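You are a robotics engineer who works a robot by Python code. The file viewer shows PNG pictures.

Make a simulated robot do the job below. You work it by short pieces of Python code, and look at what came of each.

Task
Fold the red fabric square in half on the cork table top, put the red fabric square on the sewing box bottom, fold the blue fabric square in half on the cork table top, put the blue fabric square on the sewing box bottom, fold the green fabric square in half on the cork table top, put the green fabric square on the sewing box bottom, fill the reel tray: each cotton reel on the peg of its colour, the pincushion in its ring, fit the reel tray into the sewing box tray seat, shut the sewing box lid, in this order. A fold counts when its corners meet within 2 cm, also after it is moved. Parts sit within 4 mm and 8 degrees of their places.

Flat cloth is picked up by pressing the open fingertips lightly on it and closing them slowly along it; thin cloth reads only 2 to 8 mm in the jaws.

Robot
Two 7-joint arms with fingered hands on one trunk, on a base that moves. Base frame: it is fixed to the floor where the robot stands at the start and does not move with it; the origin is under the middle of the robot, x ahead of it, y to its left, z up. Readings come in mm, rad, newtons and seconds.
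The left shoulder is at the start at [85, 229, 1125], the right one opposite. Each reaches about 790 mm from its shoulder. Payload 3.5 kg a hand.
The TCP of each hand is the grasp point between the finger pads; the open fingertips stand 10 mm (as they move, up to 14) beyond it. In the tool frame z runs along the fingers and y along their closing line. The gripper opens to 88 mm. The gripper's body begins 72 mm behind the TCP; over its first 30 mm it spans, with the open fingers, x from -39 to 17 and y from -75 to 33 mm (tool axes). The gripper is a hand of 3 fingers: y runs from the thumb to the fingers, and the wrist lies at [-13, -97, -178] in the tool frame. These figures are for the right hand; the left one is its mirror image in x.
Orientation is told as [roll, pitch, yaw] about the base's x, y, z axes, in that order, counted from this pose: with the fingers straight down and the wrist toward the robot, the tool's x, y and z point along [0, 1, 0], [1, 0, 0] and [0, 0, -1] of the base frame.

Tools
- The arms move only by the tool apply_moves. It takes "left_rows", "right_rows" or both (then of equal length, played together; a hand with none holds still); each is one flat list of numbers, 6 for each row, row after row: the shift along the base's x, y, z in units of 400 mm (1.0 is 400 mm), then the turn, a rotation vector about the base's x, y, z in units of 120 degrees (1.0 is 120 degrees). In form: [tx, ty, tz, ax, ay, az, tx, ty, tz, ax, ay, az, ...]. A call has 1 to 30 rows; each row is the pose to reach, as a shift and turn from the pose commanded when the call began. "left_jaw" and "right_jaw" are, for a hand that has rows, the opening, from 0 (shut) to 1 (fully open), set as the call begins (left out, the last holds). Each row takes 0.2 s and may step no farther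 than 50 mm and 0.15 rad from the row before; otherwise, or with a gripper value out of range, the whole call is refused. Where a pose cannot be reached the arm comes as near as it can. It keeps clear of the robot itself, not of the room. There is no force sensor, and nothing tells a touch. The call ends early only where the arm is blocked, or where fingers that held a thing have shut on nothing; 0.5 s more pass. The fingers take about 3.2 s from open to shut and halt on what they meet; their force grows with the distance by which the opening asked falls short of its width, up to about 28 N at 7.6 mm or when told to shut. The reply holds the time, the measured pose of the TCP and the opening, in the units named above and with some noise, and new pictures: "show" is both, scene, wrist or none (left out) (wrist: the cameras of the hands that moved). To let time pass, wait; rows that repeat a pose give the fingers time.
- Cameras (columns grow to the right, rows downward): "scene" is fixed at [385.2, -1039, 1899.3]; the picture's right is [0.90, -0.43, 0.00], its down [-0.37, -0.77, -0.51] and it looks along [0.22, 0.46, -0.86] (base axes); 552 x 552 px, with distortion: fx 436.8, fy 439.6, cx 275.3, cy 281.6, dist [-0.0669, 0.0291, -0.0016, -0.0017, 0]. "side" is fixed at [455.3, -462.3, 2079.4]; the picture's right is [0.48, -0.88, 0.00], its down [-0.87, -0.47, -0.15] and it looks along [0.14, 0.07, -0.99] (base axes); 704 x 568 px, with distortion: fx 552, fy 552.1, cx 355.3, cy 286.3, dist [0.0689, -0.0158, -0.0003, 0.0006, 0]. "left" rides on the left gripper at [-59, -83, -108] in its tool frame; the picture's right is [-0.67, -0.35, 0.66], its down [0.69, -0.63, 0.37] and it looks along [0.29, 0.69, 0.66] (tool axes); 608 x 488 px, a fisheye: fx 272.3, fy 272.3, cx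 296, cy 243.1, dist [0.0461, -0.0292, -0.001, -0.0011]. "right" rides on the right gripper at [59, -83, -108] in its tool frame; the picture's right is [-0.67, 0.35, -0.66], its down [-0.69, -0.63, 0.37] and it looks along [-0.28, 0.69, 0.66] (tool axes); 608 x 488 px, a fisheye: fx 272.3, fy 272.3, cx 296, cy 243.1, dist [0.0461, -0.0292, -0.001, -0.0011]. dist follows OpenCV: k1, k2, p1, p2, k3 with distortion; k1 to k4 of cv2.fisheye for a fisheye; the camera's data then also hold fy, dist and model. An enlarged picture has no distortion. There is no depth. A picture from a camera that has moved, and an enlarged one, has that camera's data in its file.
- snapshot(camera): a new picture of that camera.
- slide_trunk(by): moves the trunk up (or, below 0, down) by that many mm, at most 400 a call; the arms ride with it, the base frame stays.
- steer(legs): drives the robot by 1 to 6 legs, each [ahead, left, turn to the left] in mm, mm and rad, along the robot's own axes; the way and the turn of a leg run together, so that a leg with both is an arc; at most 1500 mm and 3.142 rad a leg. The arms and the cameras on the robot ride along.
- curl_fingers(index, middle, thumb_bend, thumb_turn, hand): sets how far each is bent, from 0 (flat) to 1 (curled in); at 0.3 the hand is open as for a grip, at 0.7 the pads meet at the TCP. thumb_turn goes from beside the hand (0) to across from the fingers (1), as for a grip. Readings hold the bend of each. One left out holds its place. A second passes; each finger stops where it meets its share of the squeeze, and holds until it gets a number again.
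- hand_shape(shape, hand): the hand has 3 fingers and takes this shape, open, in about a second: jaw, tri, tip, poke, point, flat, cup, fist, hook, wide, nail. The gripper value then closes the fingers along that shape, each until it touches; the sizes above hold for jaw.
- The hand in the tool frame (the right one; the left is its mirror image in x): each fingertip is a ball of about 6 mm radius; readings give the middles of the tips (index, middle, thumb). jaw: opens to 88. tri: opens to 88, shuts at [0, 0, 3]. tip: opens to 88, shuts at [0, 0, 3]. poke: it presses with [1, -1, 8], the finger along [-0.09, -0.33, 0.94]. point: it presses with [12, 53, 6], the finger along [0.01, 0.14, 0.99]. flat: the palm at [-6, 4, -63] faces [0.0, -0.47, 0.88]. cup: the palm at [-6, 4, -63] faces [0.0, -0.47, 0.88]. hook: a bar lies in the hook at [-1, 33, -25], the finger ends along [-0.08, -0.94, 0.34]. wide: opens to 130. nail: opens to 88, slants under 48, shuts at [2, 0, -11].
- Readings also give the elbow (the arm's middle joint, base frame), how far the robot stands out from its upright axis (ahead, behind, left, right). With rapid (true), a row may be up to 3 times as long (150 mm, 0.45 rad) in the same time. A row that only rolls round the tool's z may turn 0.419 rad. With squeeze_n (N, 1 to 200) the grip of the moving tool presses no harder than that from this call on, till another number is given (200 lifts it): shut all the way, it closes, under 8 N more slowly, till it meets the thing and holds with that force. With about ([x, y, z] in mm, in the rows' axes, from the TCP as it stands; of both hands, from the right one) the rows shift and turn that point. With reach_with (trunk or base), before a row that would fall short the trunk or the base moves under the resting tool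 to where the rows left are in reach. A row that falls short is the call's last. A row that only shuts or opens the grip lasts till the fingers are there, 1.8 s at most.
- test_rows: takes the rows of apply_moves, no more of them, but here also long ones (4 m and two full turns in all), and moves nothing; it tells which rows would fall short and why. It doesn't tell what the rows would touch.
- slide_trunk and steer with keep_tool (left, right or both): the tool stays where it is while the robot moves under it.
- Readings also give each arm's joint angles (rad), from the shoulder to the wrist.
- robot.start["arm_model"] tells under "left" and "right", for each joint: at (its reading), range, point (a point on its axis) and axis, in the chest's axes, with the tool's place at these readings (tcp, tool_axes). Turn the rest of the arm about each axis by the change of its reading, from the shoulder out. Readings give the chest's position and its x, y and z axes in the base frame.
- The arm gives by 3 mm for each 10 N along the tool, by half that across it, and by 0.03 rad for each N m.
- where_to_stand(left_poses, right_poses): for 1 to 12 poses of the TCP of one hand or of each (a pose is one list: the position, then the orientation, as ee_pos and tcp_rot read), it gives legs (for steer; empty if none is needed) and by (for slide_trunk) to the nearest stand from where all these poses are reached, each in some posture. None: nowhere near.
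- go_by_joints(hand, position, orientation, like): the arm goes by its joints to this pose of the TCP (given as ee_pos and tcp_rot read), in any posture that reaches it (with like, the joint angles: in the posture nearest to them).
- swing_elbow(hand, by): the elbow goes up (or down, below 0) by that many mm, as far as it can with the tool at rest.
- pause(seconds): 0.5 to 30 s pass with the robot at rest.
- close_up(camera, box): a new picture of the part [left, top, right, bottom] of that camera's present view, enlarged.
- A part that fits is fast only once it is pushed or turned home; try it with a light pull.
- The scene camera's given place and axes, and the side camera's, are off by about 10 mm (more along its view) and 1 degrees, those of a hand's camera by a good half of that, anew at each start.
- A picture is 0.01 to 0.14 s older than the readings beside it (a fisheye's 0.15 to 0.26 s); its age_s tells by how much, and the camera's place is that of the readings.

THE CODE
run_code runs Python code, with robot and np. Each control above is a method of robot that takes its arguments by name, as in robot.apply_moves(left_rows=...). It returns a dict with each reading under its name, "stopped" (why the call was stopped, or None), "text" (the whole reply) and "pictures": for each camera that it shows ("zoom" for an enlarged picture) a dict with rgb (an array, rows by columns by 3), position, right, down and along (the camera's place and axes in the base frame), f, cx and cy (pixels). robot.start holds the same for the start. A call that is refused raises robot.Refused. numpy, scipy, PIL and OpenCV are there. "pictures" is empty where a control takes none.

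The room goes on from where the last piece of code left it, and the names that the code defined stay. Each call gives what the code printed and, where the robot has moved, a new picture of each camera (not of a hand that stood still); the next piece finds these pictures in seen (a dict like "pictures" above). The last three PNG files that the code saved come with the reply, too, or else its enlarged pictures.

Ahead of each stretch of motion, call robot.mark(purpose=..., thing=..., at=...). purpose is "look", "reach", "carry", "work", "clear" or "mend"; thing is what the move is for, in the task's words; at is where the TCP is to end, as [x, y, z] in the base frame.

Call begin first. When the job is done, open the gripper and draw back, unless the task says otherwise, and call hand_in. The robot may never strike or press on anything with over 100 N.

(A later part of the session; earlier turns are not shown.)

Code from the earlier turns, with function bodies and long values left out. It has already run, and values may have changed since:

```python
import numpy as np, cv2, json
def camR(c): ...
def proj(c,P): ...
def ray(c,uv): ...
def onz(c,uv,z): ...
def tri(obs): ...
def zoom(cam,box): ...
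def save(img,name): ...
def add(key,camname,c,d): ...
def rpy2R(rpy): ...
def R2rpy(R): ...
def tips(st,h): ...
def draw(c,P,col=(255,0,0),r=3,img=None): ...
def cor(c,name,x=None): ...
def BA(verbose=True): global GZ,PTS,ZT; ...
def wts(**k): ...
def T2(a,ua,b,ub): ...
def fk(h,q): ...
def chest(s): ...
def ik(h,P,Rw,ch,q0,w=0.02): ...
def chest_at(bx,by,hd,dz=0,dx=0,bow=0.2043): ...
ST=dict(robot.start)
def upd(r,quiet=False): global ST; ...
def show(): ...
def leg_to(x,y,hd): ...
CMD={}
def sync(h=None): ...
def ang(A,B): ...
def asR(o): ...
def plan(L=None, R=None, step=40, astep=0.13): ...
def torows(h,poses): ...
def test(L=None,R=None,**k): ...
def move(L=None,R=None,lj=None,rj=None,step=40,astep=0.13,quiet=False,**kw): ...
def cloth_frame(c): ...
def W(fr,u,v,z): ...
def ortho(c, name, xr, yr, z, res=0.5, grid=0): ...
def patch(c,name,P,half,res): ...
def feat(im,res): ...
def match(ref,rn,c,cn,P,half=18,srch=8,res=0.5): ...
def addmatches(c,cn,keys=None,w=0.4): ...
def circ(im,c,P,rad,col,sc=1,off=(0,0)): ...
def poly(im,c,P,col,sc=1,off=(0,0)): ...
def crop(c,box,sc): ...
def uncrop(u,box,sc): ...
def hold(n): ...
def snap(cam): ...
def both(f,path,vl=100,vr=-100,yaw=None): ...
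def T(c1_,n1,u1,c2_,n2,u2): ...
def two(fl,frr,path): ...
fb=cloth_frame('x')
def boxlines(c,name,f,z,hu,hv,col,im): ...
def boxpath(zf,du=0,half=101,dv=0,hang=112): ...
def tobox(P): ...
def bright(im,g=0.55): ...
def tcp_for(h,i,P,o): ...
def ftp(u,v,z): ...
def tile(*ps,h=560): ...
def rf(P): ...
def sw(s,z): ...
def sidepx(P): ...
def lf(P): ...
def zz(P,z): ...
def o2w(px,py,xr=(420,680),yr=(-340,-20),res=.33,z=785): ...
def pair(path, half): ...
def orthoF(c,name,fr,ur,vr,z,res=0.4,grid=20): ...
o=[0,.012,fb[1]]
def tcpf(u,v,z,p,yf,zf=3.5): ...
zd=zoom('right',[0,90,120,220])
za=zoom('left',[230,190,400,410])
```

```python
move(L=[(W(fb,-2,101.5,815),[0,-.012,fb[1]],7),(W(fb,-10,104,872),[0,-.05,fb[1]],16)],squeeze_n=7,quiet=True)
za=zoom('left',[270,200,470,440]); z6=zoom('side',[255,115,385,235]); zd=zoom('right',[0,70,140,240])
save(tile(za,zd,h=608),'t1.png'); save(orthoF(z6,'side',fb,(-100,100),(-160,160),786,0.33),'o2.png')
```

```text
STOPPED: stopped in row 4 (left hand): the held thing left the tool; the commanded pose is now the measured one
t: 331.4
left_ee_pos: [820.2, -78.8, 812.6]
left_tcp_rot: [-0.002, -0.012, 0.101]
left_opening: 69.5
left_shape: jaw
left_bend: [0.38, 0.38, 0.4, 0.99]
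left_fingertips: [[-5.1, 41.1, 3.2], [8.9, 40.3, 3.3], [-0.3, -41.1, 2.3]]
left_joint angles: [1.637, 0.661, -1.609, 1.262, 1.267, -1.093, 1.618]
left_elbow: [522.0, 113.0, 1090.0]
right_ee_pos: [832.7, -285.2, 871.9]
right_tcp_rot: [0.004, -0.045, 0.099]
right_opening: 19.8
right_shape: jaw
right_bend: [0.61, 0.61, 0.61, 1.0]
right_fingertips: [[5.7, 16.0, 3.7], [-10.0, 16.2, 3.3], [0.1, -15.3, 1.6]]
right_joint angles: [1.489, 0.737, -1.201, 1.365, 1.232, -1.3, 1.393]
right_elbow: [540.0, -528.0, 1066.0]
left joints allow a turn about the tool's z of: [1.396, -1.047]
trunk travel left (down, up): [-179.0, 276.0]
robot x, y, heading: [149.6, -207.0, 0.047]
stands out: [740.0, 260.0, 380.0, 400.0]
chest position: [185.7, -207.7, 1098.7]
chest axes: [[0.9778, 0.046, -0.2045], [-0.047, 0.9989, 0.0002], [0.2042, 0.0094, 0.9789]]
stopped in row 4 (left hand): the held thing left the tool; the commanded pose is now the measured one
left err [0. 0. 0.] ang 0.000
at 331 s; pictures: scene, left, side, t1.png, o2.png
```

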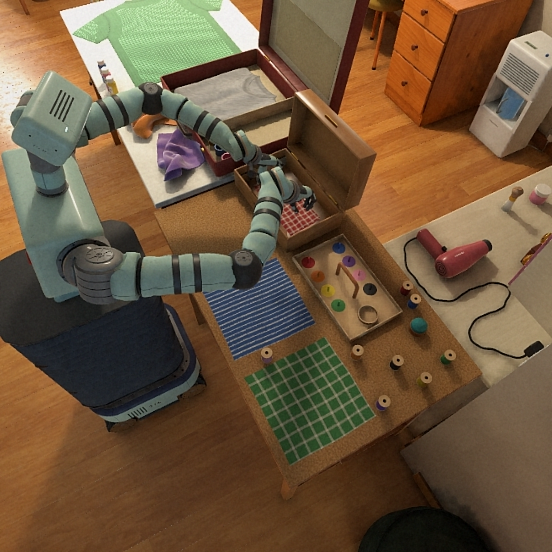

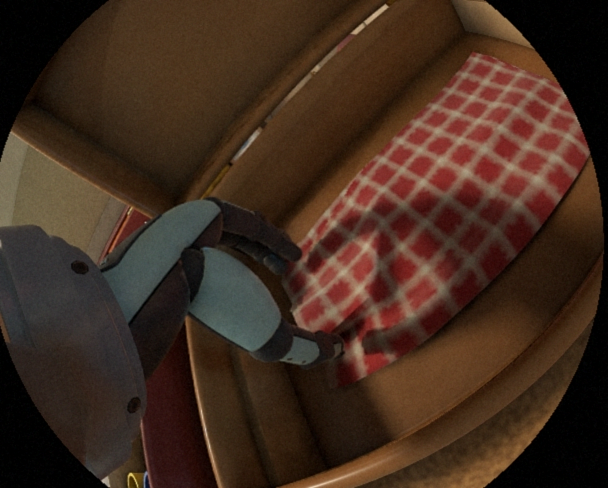

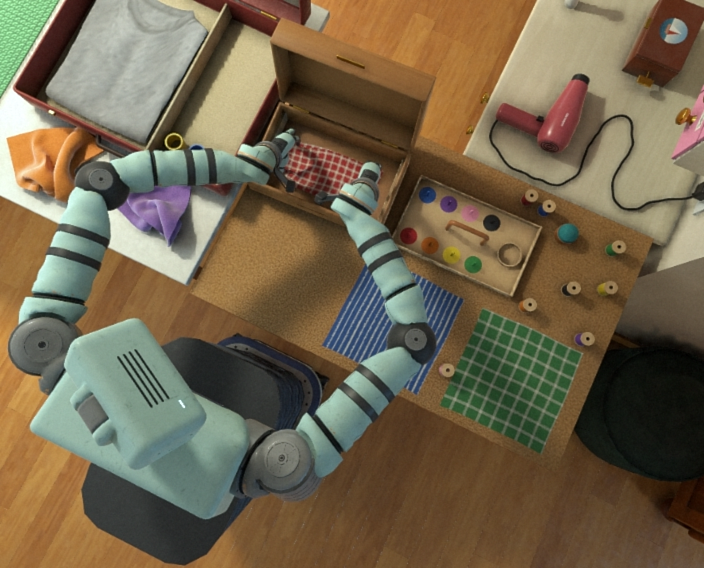

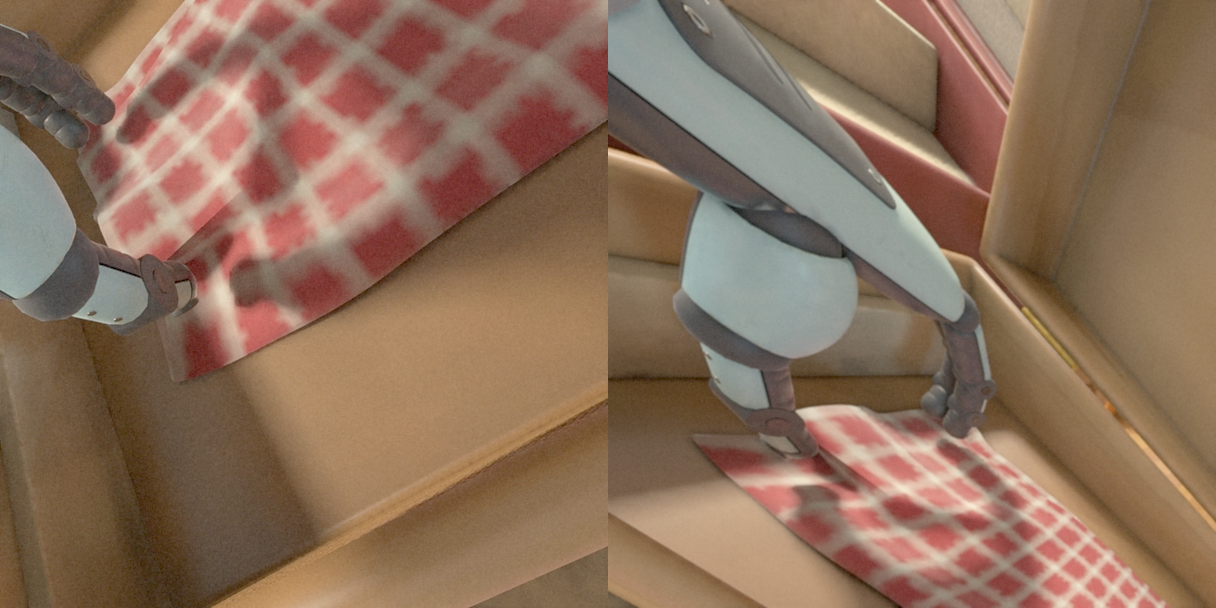

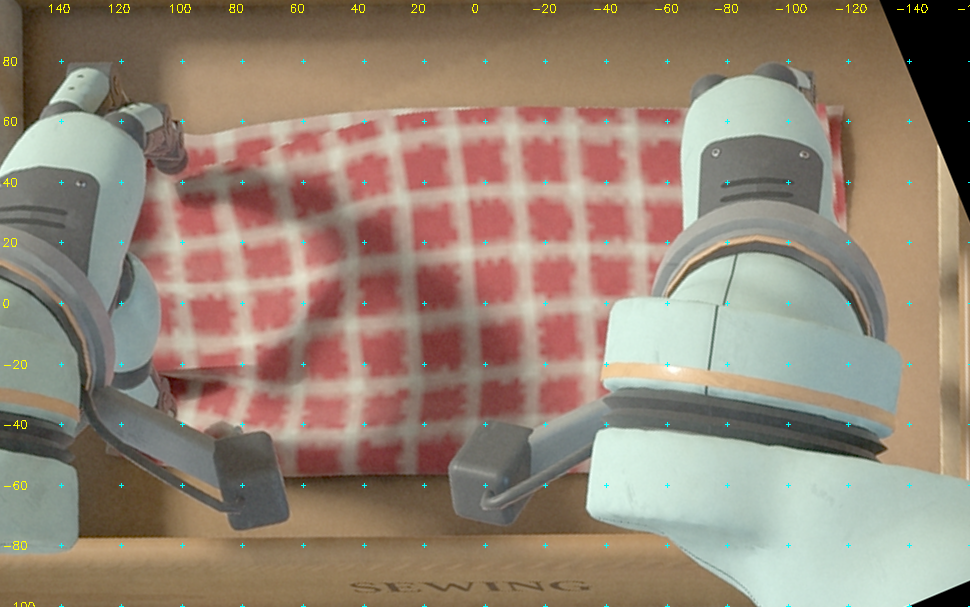

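```python
move(L=[(W(fb,-10,104,872),[0,-.05,fb[1]],16)],quiet=True)
za=zoom('left',[290,230,420,390]); z6=zoom('side',[255,115,385,235]); zd=zoom('right',[0,70,140,240])
save(tile(za,zd,h=608),'t1.png'); save(orthoF(z6,'side',fb,(-100,100),(-160,160),786,0.33),'o2.png')
zs=zoom('scene',[250,160,300,210]); save(bright(zs['rgb']),'zs.png')
```

```text
left err [-0.27  0.    0.1 ] ang 0.002
MSG ["left joints allow a turn about the tool's z of: [1.571, -1.396]"]
at 333 s; pictures: scene, left, side, t1.png, o2.png, zs.png
```

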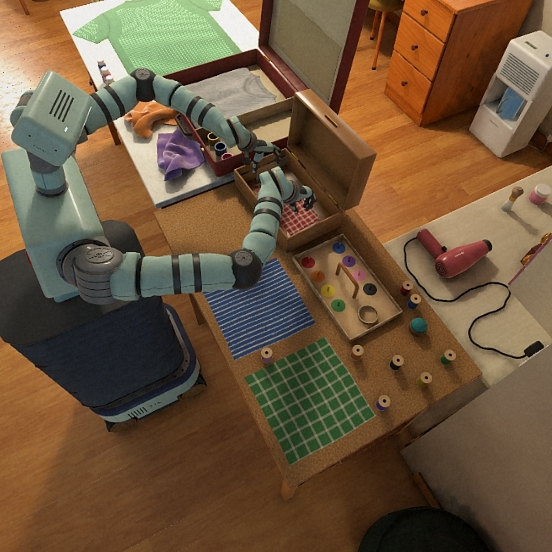

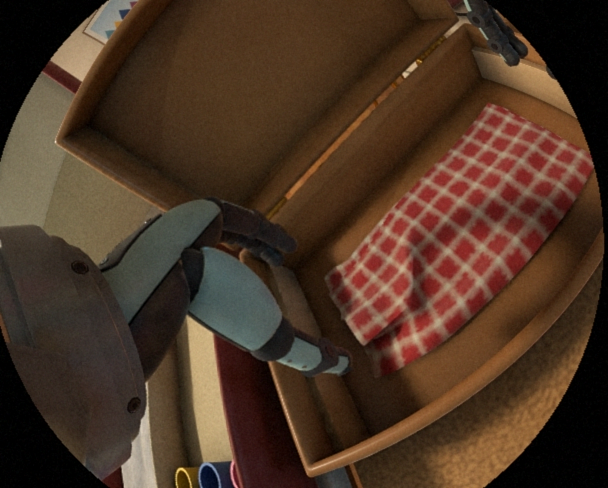

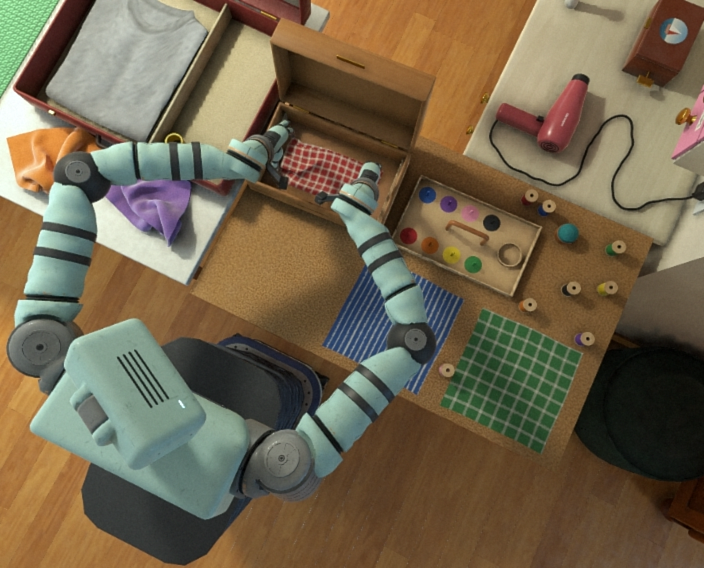

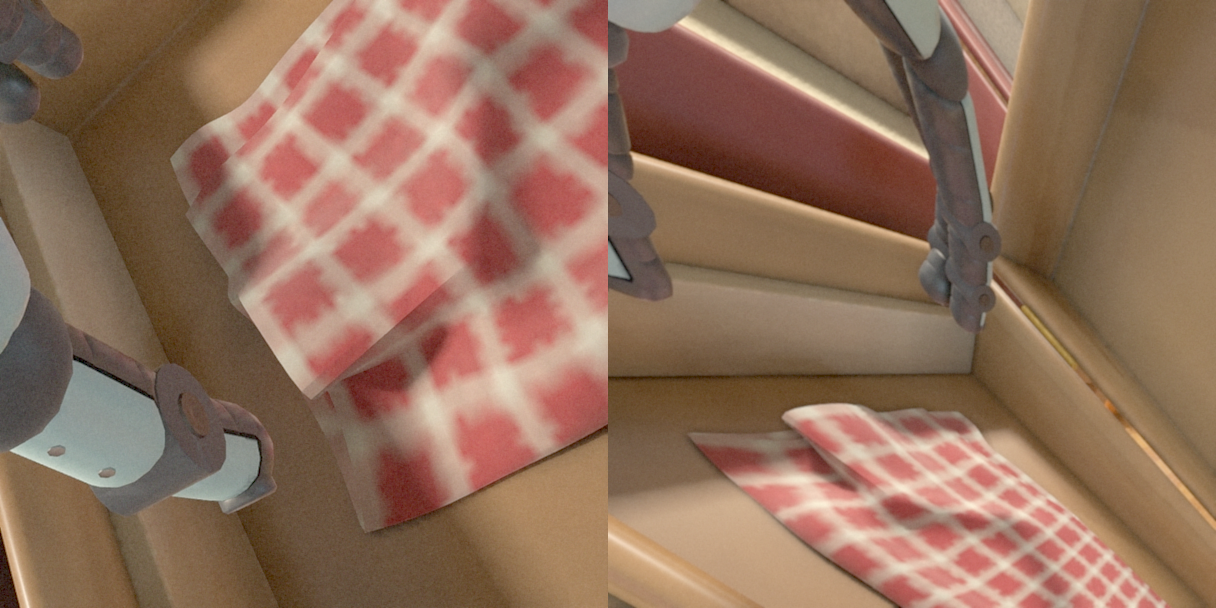

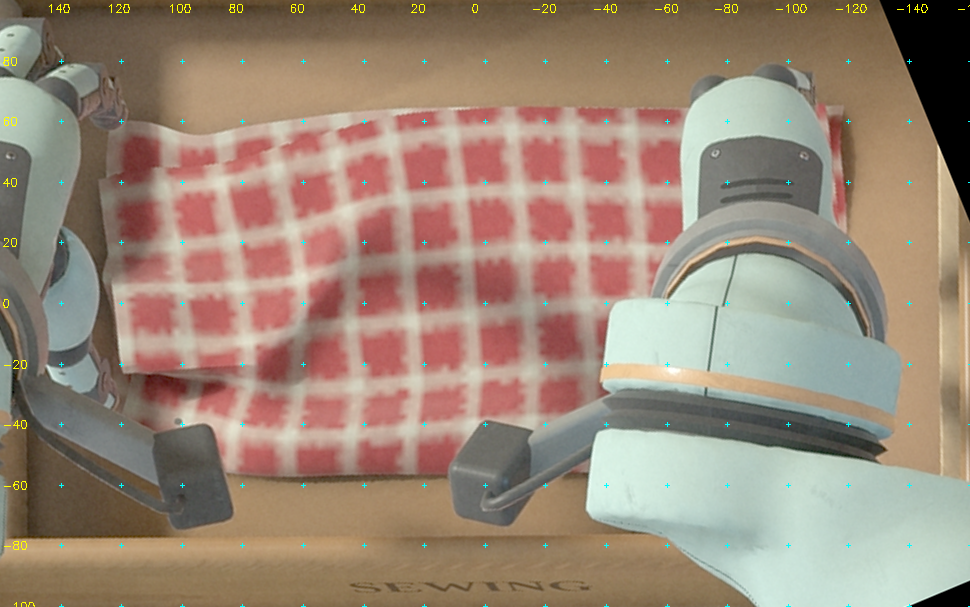

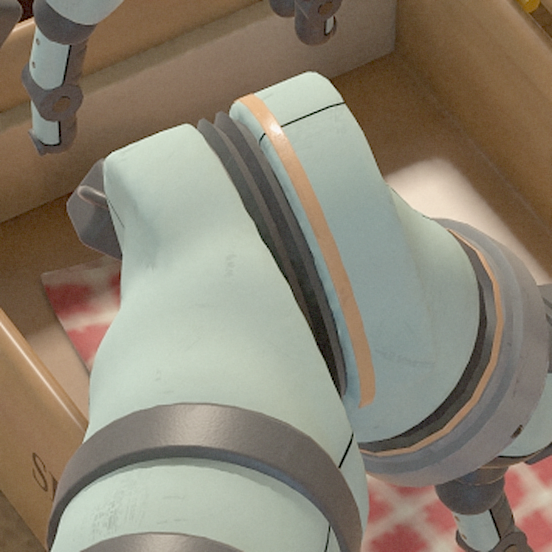

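```python
for n,a_,b_ in [('ridge',(307,396),(174,414)),('ridge2',(243,297),(255,406)),('Bc',(187,214),(318,409)),('Ac',(170,159),(352,412))]:
    f_=tri([(cor(za,'left'),a_),(cor(zd,'right'),b_)]); print(n,f_[1],tobox(f_[0]))
def tcpt(u,v,z,p,yt,zt=2.3):
    return (W(fb,u,v,z)-rpy2R([0,p,fb[1]])@np.array([0,yt,zt]),[0,p,fb[1]])
robot.mark(purpose='mend',thing='red fabric square',at=list(map(float,tcpt(4,106,797,-.17,-32)[0])))
move(L=[(*tcpt(-39,106,830,-.17,-32),10),(*tcpt(-39,106,803,-.17,-32),8),(*tcpt(-14,106,805,-.17,-32),5)],lj=.6,quiet=True)
print([tobox(p).round(1) for p in tips(ST,'left')])
zd=zoom('right',[0,90,120,220]); za=zoom('left',[230,190,400,410]); save(tile(zd,za,h=608),'t2.png')
```

```text
ridge [0.25 0.25] [-27.47 114.67 803.11]
ridge2 [1.38 1.38] [  2.46 117.82 800.42]
Bc [1.02 1.02] [ 42.83 127.78 783.6 ]
Ac [0.73 0.73] [ 62.91 124.86 782.01]
left err [-0.99 -0.18  0.22] ang 0.004
MSG ["left joints allow a turn about the tool's z of: [0.524, -1.222]"]
[array([ 48.1, 101.4, 815.5]), array([ 47.9, 115.3, 815.1]), array([-15.9, 105.7, 805.3])]
at 336 s; pictures: scene, left, side, t2.png
```

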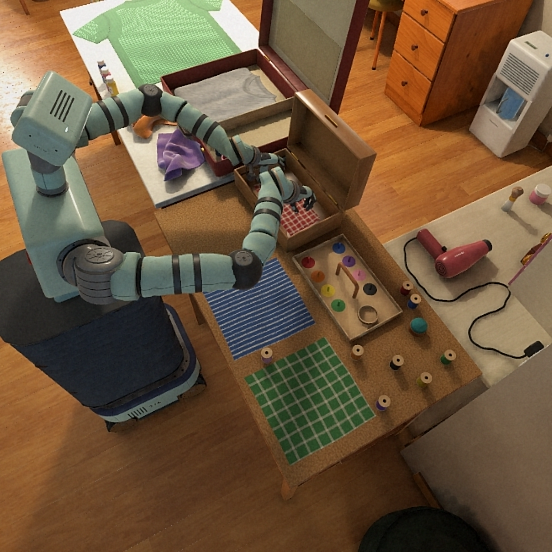

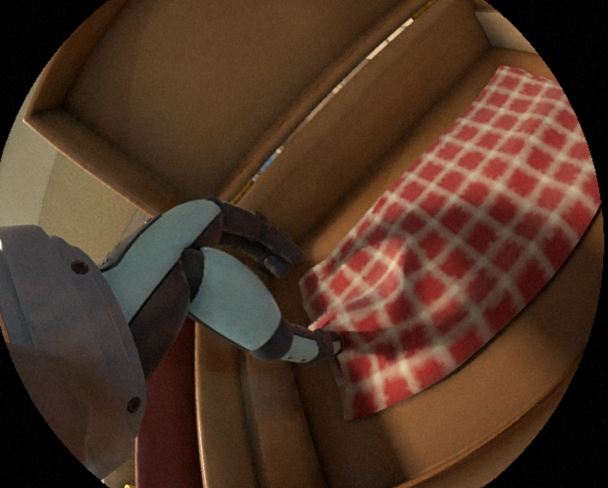

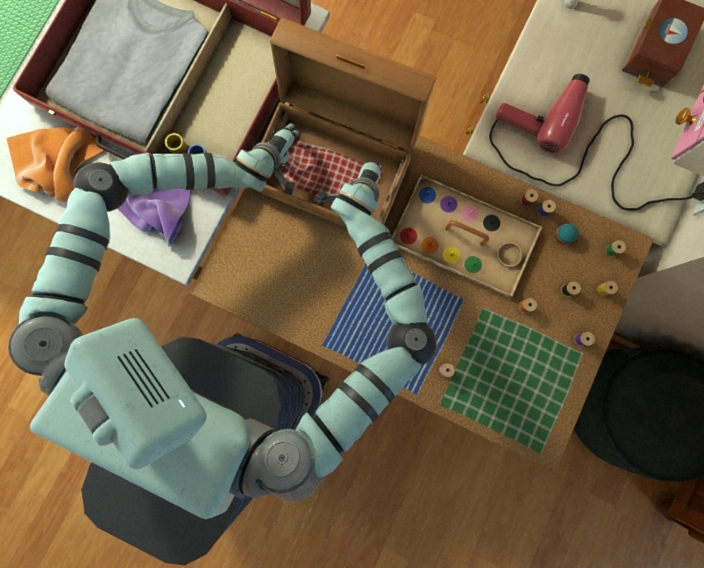

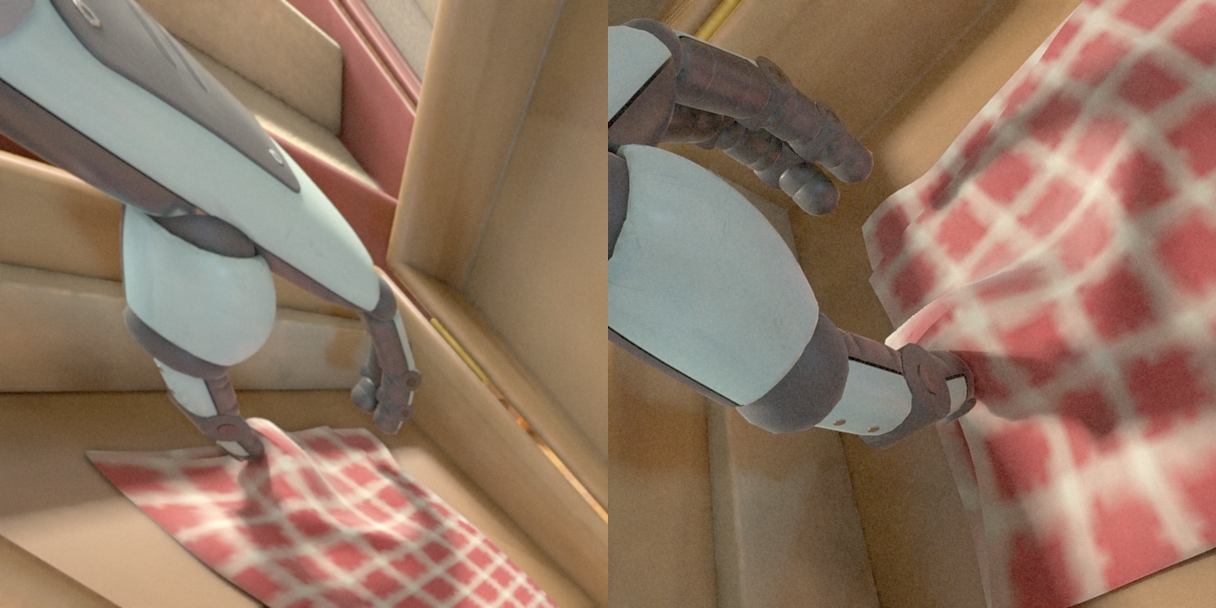

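```python
move(L=[(*tcpt(-6,106,802,-.25,-27),3),(*tcpt(8,106,800,-.35,-22),4),(*tcpt(24,106,799,-.42,-21),4)],lj=.35,quiet=True)
print([tobox(p).round(1) for p in tips(ST,'left')])
zd=zoom('right',[0,90,120,220]); za=zoom('left',[240,210,400,410]); save(tile(zd,za,h=608),'t2.png')
```

```text
left err [-1.16  0.04  0.44] ang 0.004
MSG ["left joints allow a turn about the tool's z of: [1.745, -1.222]"]
[array([ 61.4, 100.6, 815.8]), array([ 60.9, 114.4, 816. ]), array([ 21.3, 106.2, 799.2])]
at 338 s; pictures: scene, left, side, t2.png
```

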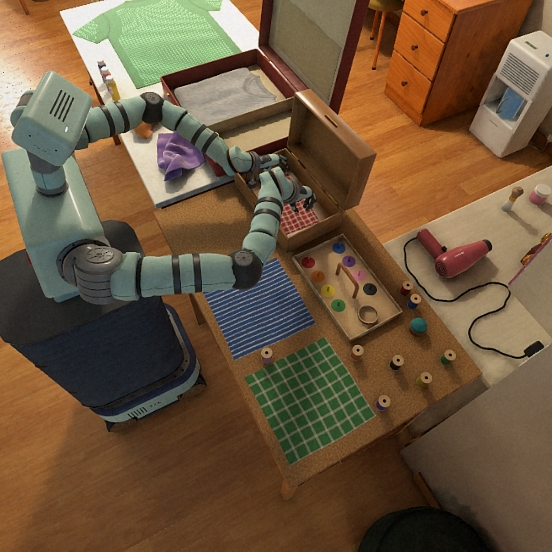

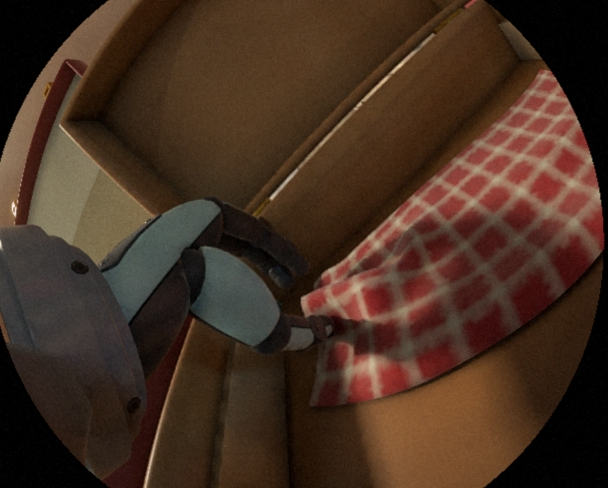

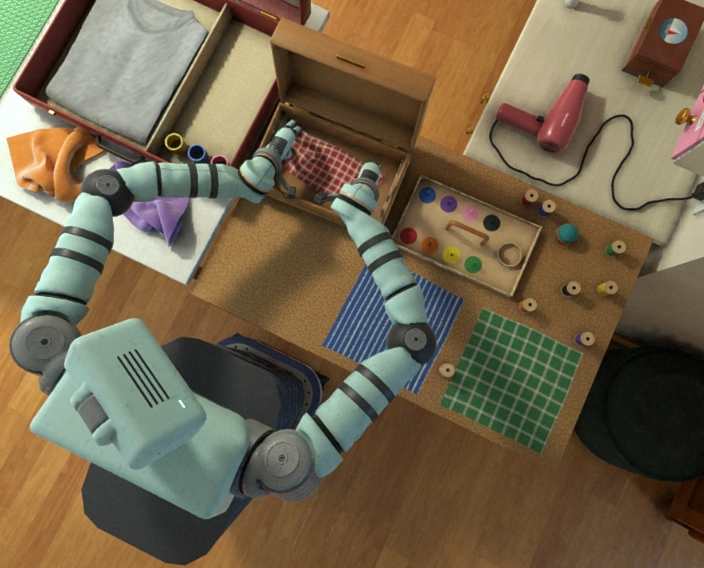

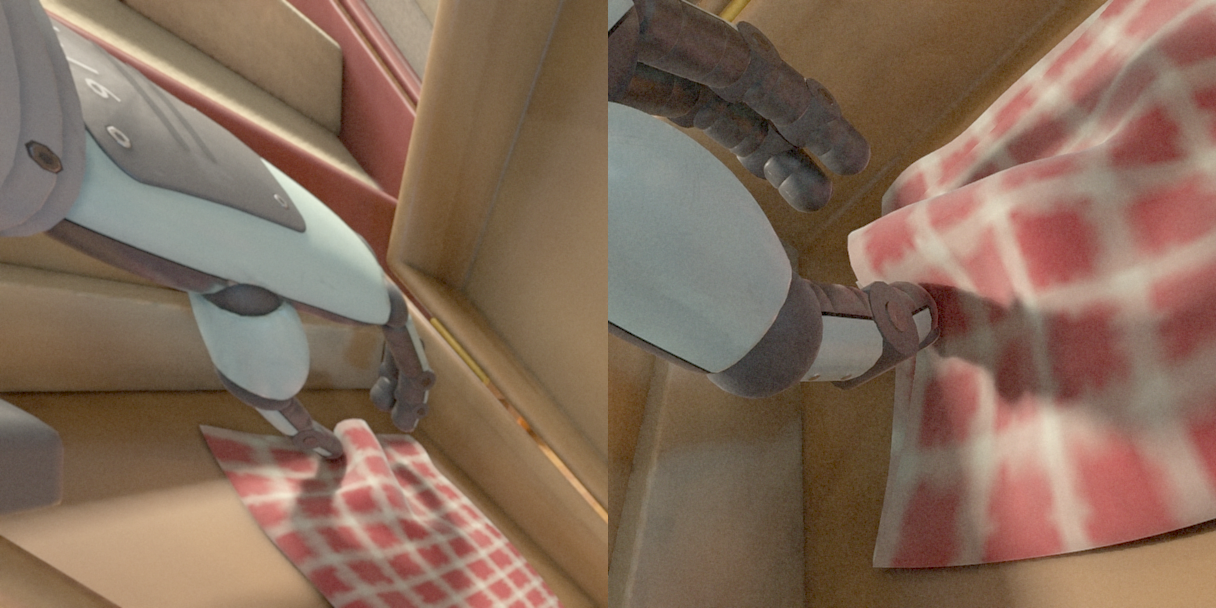

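```python
move(L=[(*tcpt(16,106,815,-.36,-24),6),(W(fb,10,104,860),[0,-.08,fb[1]],12)],lj=.67,quiet=True)
za=zoom('left',[270,200,420,400]); z6=zoom('side',[255,115,385,235]); zd=zoom('right',[0,70,140,240])
save(tile(za,zd,h=608),'t1.png'); save(orthoF(za,'left',fb,(-70,100),(20,160),786,0.27),'o1.png')
```

```text
left err [-0.18 -0.18  1.3 ] ang 0.005
MSG ["left joints allow a turn about the tool's z of: [1.396, -1.222]"]
at 340 s; pictures: scene, left, side, t1.png, o1.png
```

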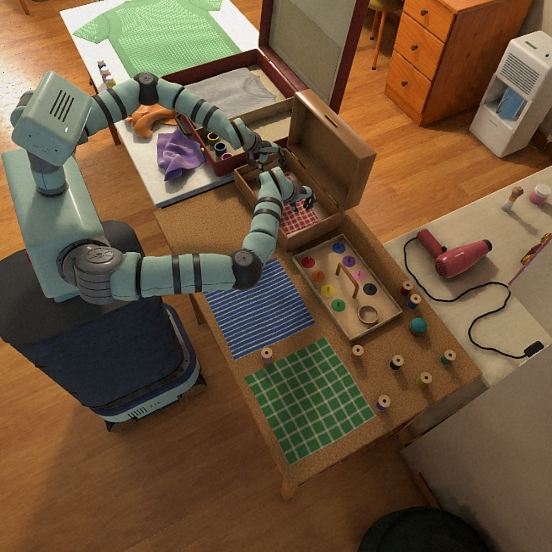

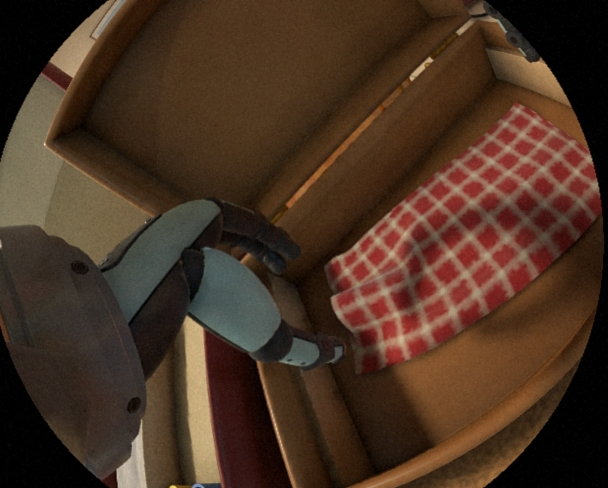

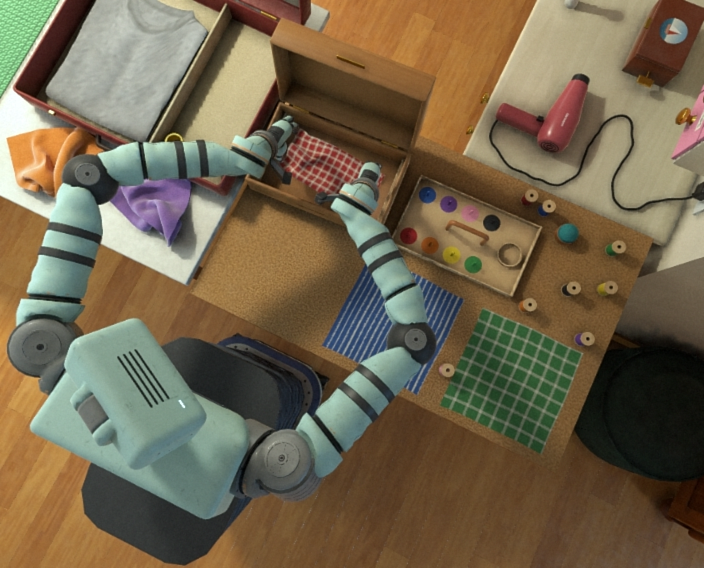

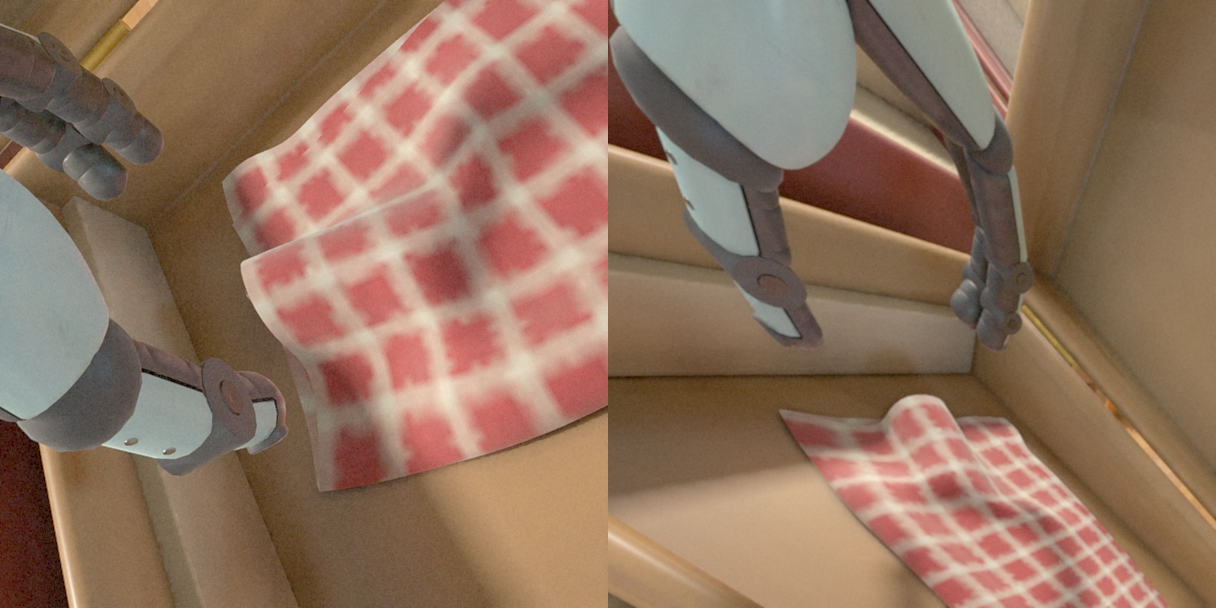

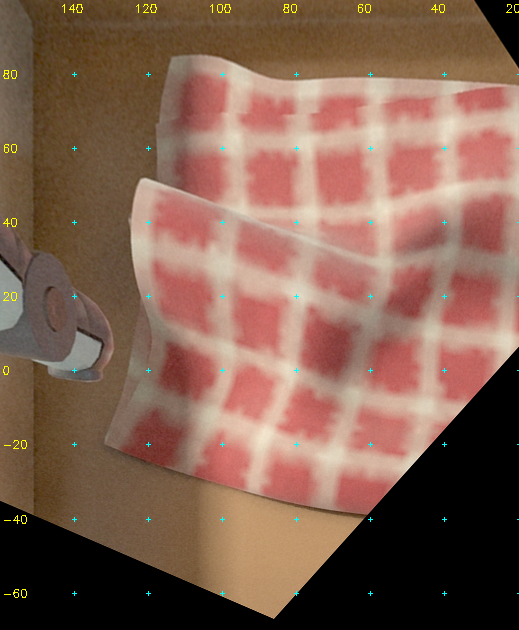

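```python
robot.mark(purpose='mend',thing='red fabric square',at=list(map(float,tcpt(-48,104,792,-.01,-35.7)[0])))
yt=-35.7
move(L=[(*tcpt(-14,104,815,-.14,yt),14),(*tcpt(-14,104,797,-.14,yt),6),(*tcpt(-14,104,791.3,-.14,yt),3),(*tcpt(-48,105,791.3,-.14,yt),5)],quiet=True)
print([tobox(p).round(1) for p in tips(ST,'left')])
zd=zoom('right',[0,90,120,220]); za=zoom('left',[230,190,400,410]); save(tile(zd,za,h=608),'t2.png'); save(orthoF(za,'left',fb,(-70,100),(20,160),786,0.27),'o1.png')
```

```text
left err [-0.42 -0.6   2.74] ang 0.002
MSG ["left joints allow a turn about the tool's z of: [0.698, -1.396]"]
[array([ 22.1,  99.7, 803.2]), array([ 21.3, 113.1, 803.2]), array([-48.9, 104.2, 792.7])]
at 344 s; pictures: scene, left, side, t2.png, o1.png
```

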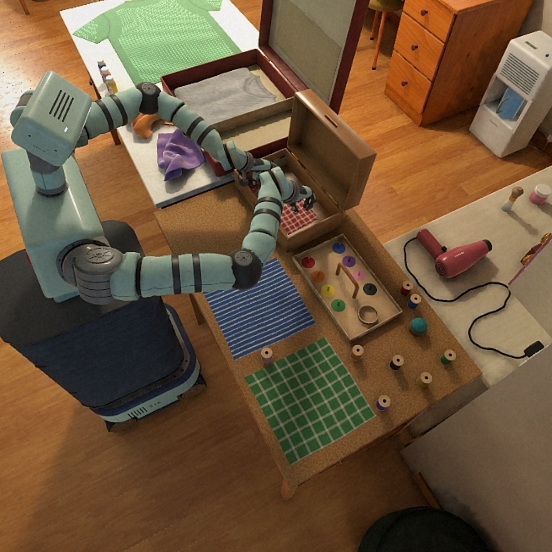

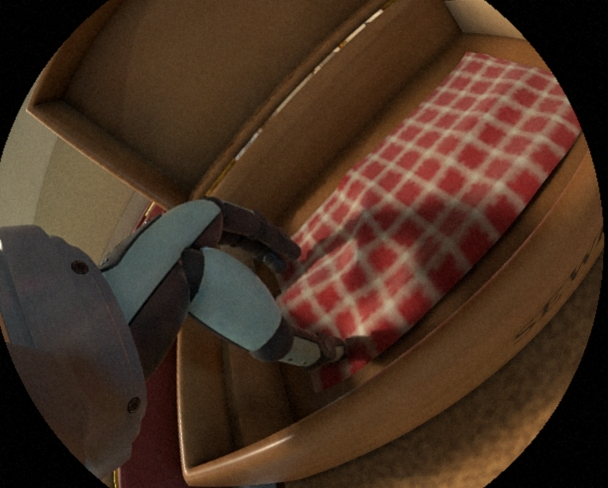

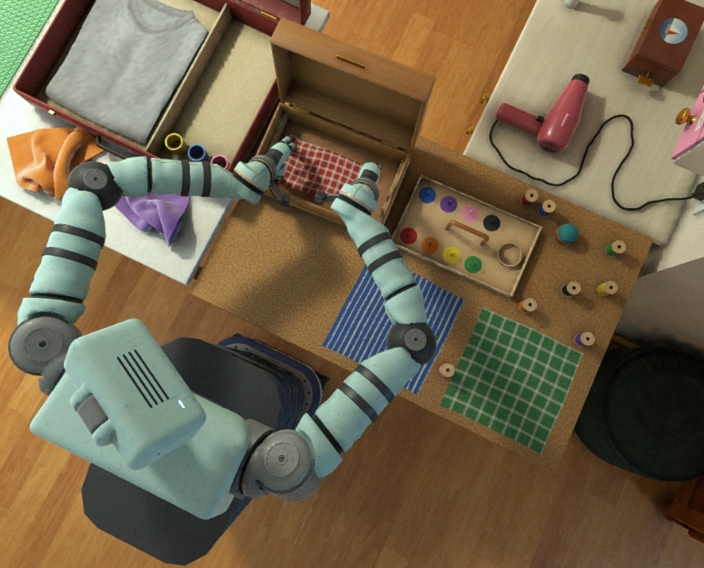

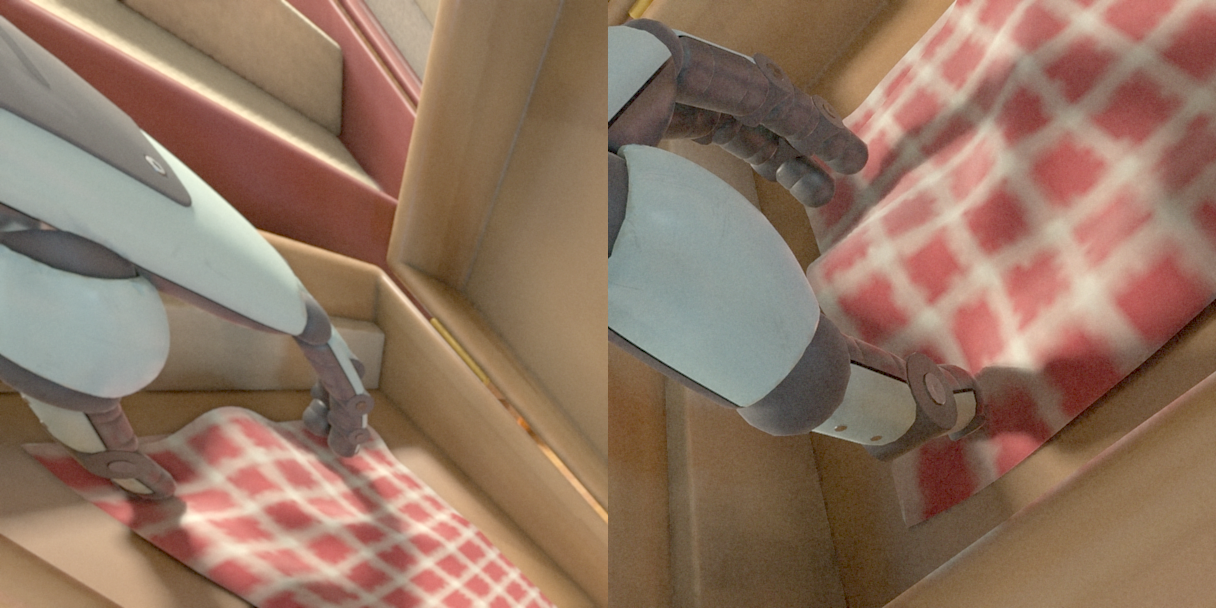

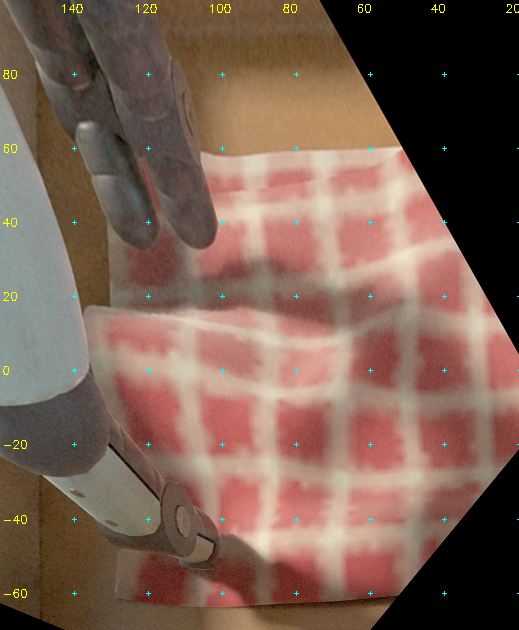

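```python
move(L=[(*tcpt(-48,105,791.3,-.06,yt),3),(*tcpt(-48,105,791.2,-.006,yt),3)],quiet=True)
print([tobox(p).round(1) for p in tips(ST,'left')])
move(L=[(*tcpt(-48,105,791.2,-.006,-47.5,1.3),3)]+hold(2),lj=.95,quiet=True)
print([tobox(p).round(1) for p in tips(ST,'left')])
zd=zoom('right',[0,90,120,220]); za=zoom('left',[230,190,400,410]); save(tile(zd,za,h=608),'t2.png'); save(orthoF(za,'left',fb,(-70,100),(20,160),786,0.27),'o1.png')
```

```text
left err [-0.47 -0.26  2.49] ang 0.004
MSG ["left joints allow a turn about the tool's z of: [0.524, -1.222]"]
[array([ 22.7, 100. , 793.5]), array([ 21.9, 113.4, 793.6]), array([-49.1, 105.2, 792.8])]
left err [-0.12 -0.33  2.62] ang 0.008
MSG ["left joints allow a turn about the tool's z of: [0.524, -1.047]"]
[array([ 45.7,  99.8, 792.6]), array([ 48.7, 113.6, 793.3]), array([-49.5, 104.8, 792.2])]
at 346 s; pictures: scene, left, side, t2.png, o1.png
```

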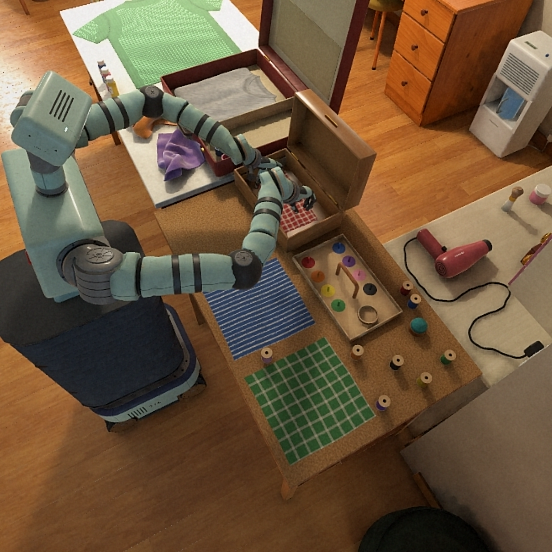

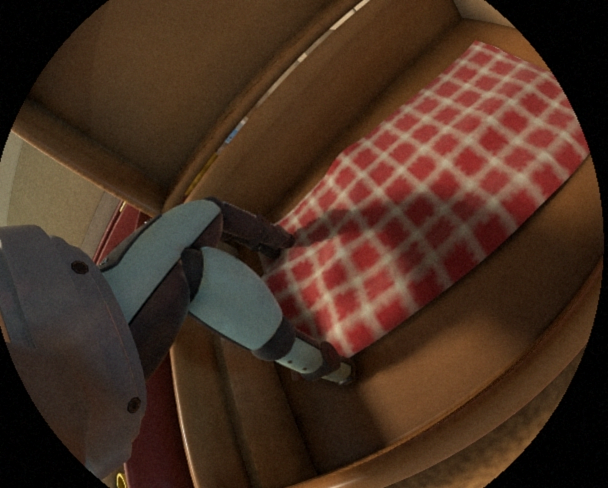

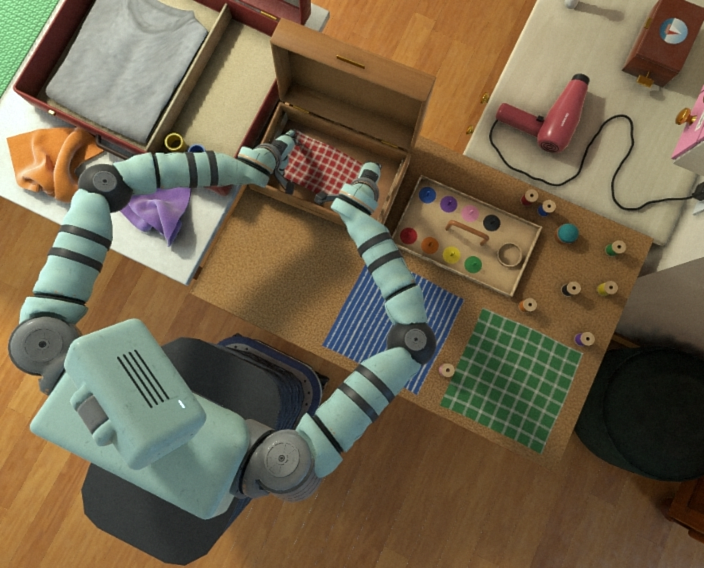

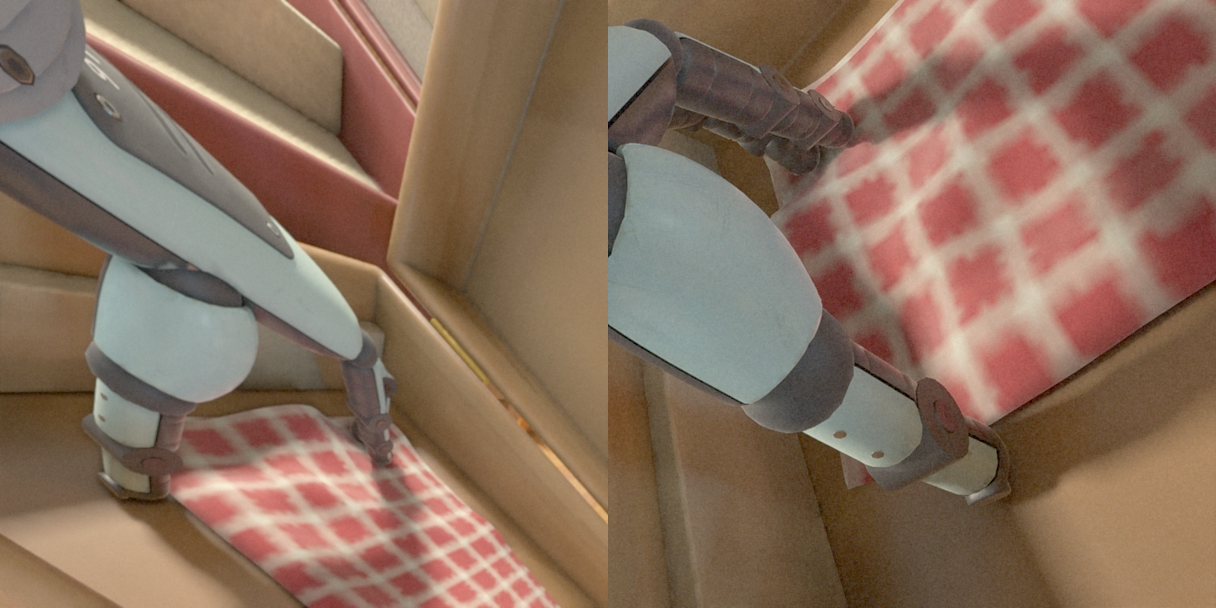

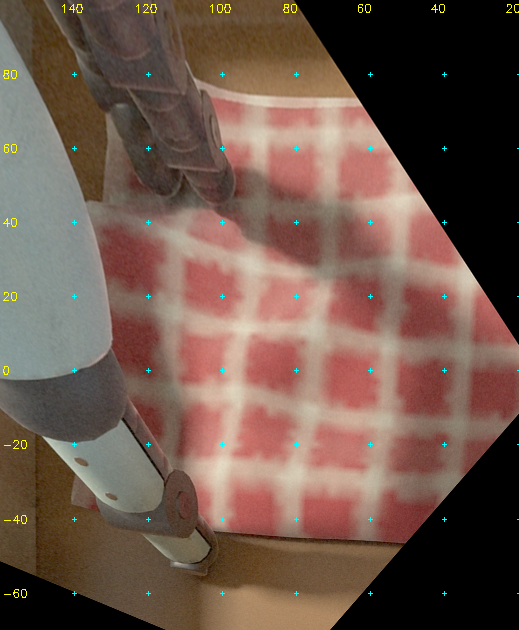

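```python
robot.mark(purpose='clear',thing='red fabric square',at=list(map(float,W(fb,-40,104,900))))
pl=CMD['left'][0]
move(L=[(pl+[0,0,18],None,9),(W(fb,-35,100,895),[0,0,fb[1]],18)],R=[(CMD['right'][0],None),(W(fb,-35,-105,895),[0,0,fb[1]],18)],quiet=True)
za=zoom('left',[280,200,400,380]); zb=zoom('right',[200,200,320,380]); z6=zoom('side',[265,110,395,230]); zd=zoom('right',[20,70,140,200]); zc=zoom('left',[440,70,560,200])
save(tile(za,zb,h=608),'t1.png'); save(tile(zd,zc,h=608),'t2.png'); save(orthoF(z6,'side',fb,(-100,100),(-160,160),786,0.33),'o2.png')
```

```text
left err [-0.99  0.16  1.5 ] ang 0.003
right err [-0.41 -0.35  0.6 ] ang 0.005
MSG ["left joints allow a turn about the tool's z of: [1.745, -1.571]", "right joints allow a turn about the tool's z of: [1.571, -1.571]"]
at 348 s; pictures: scene, right, left, side, t1.png, t2.png, o2.png
```

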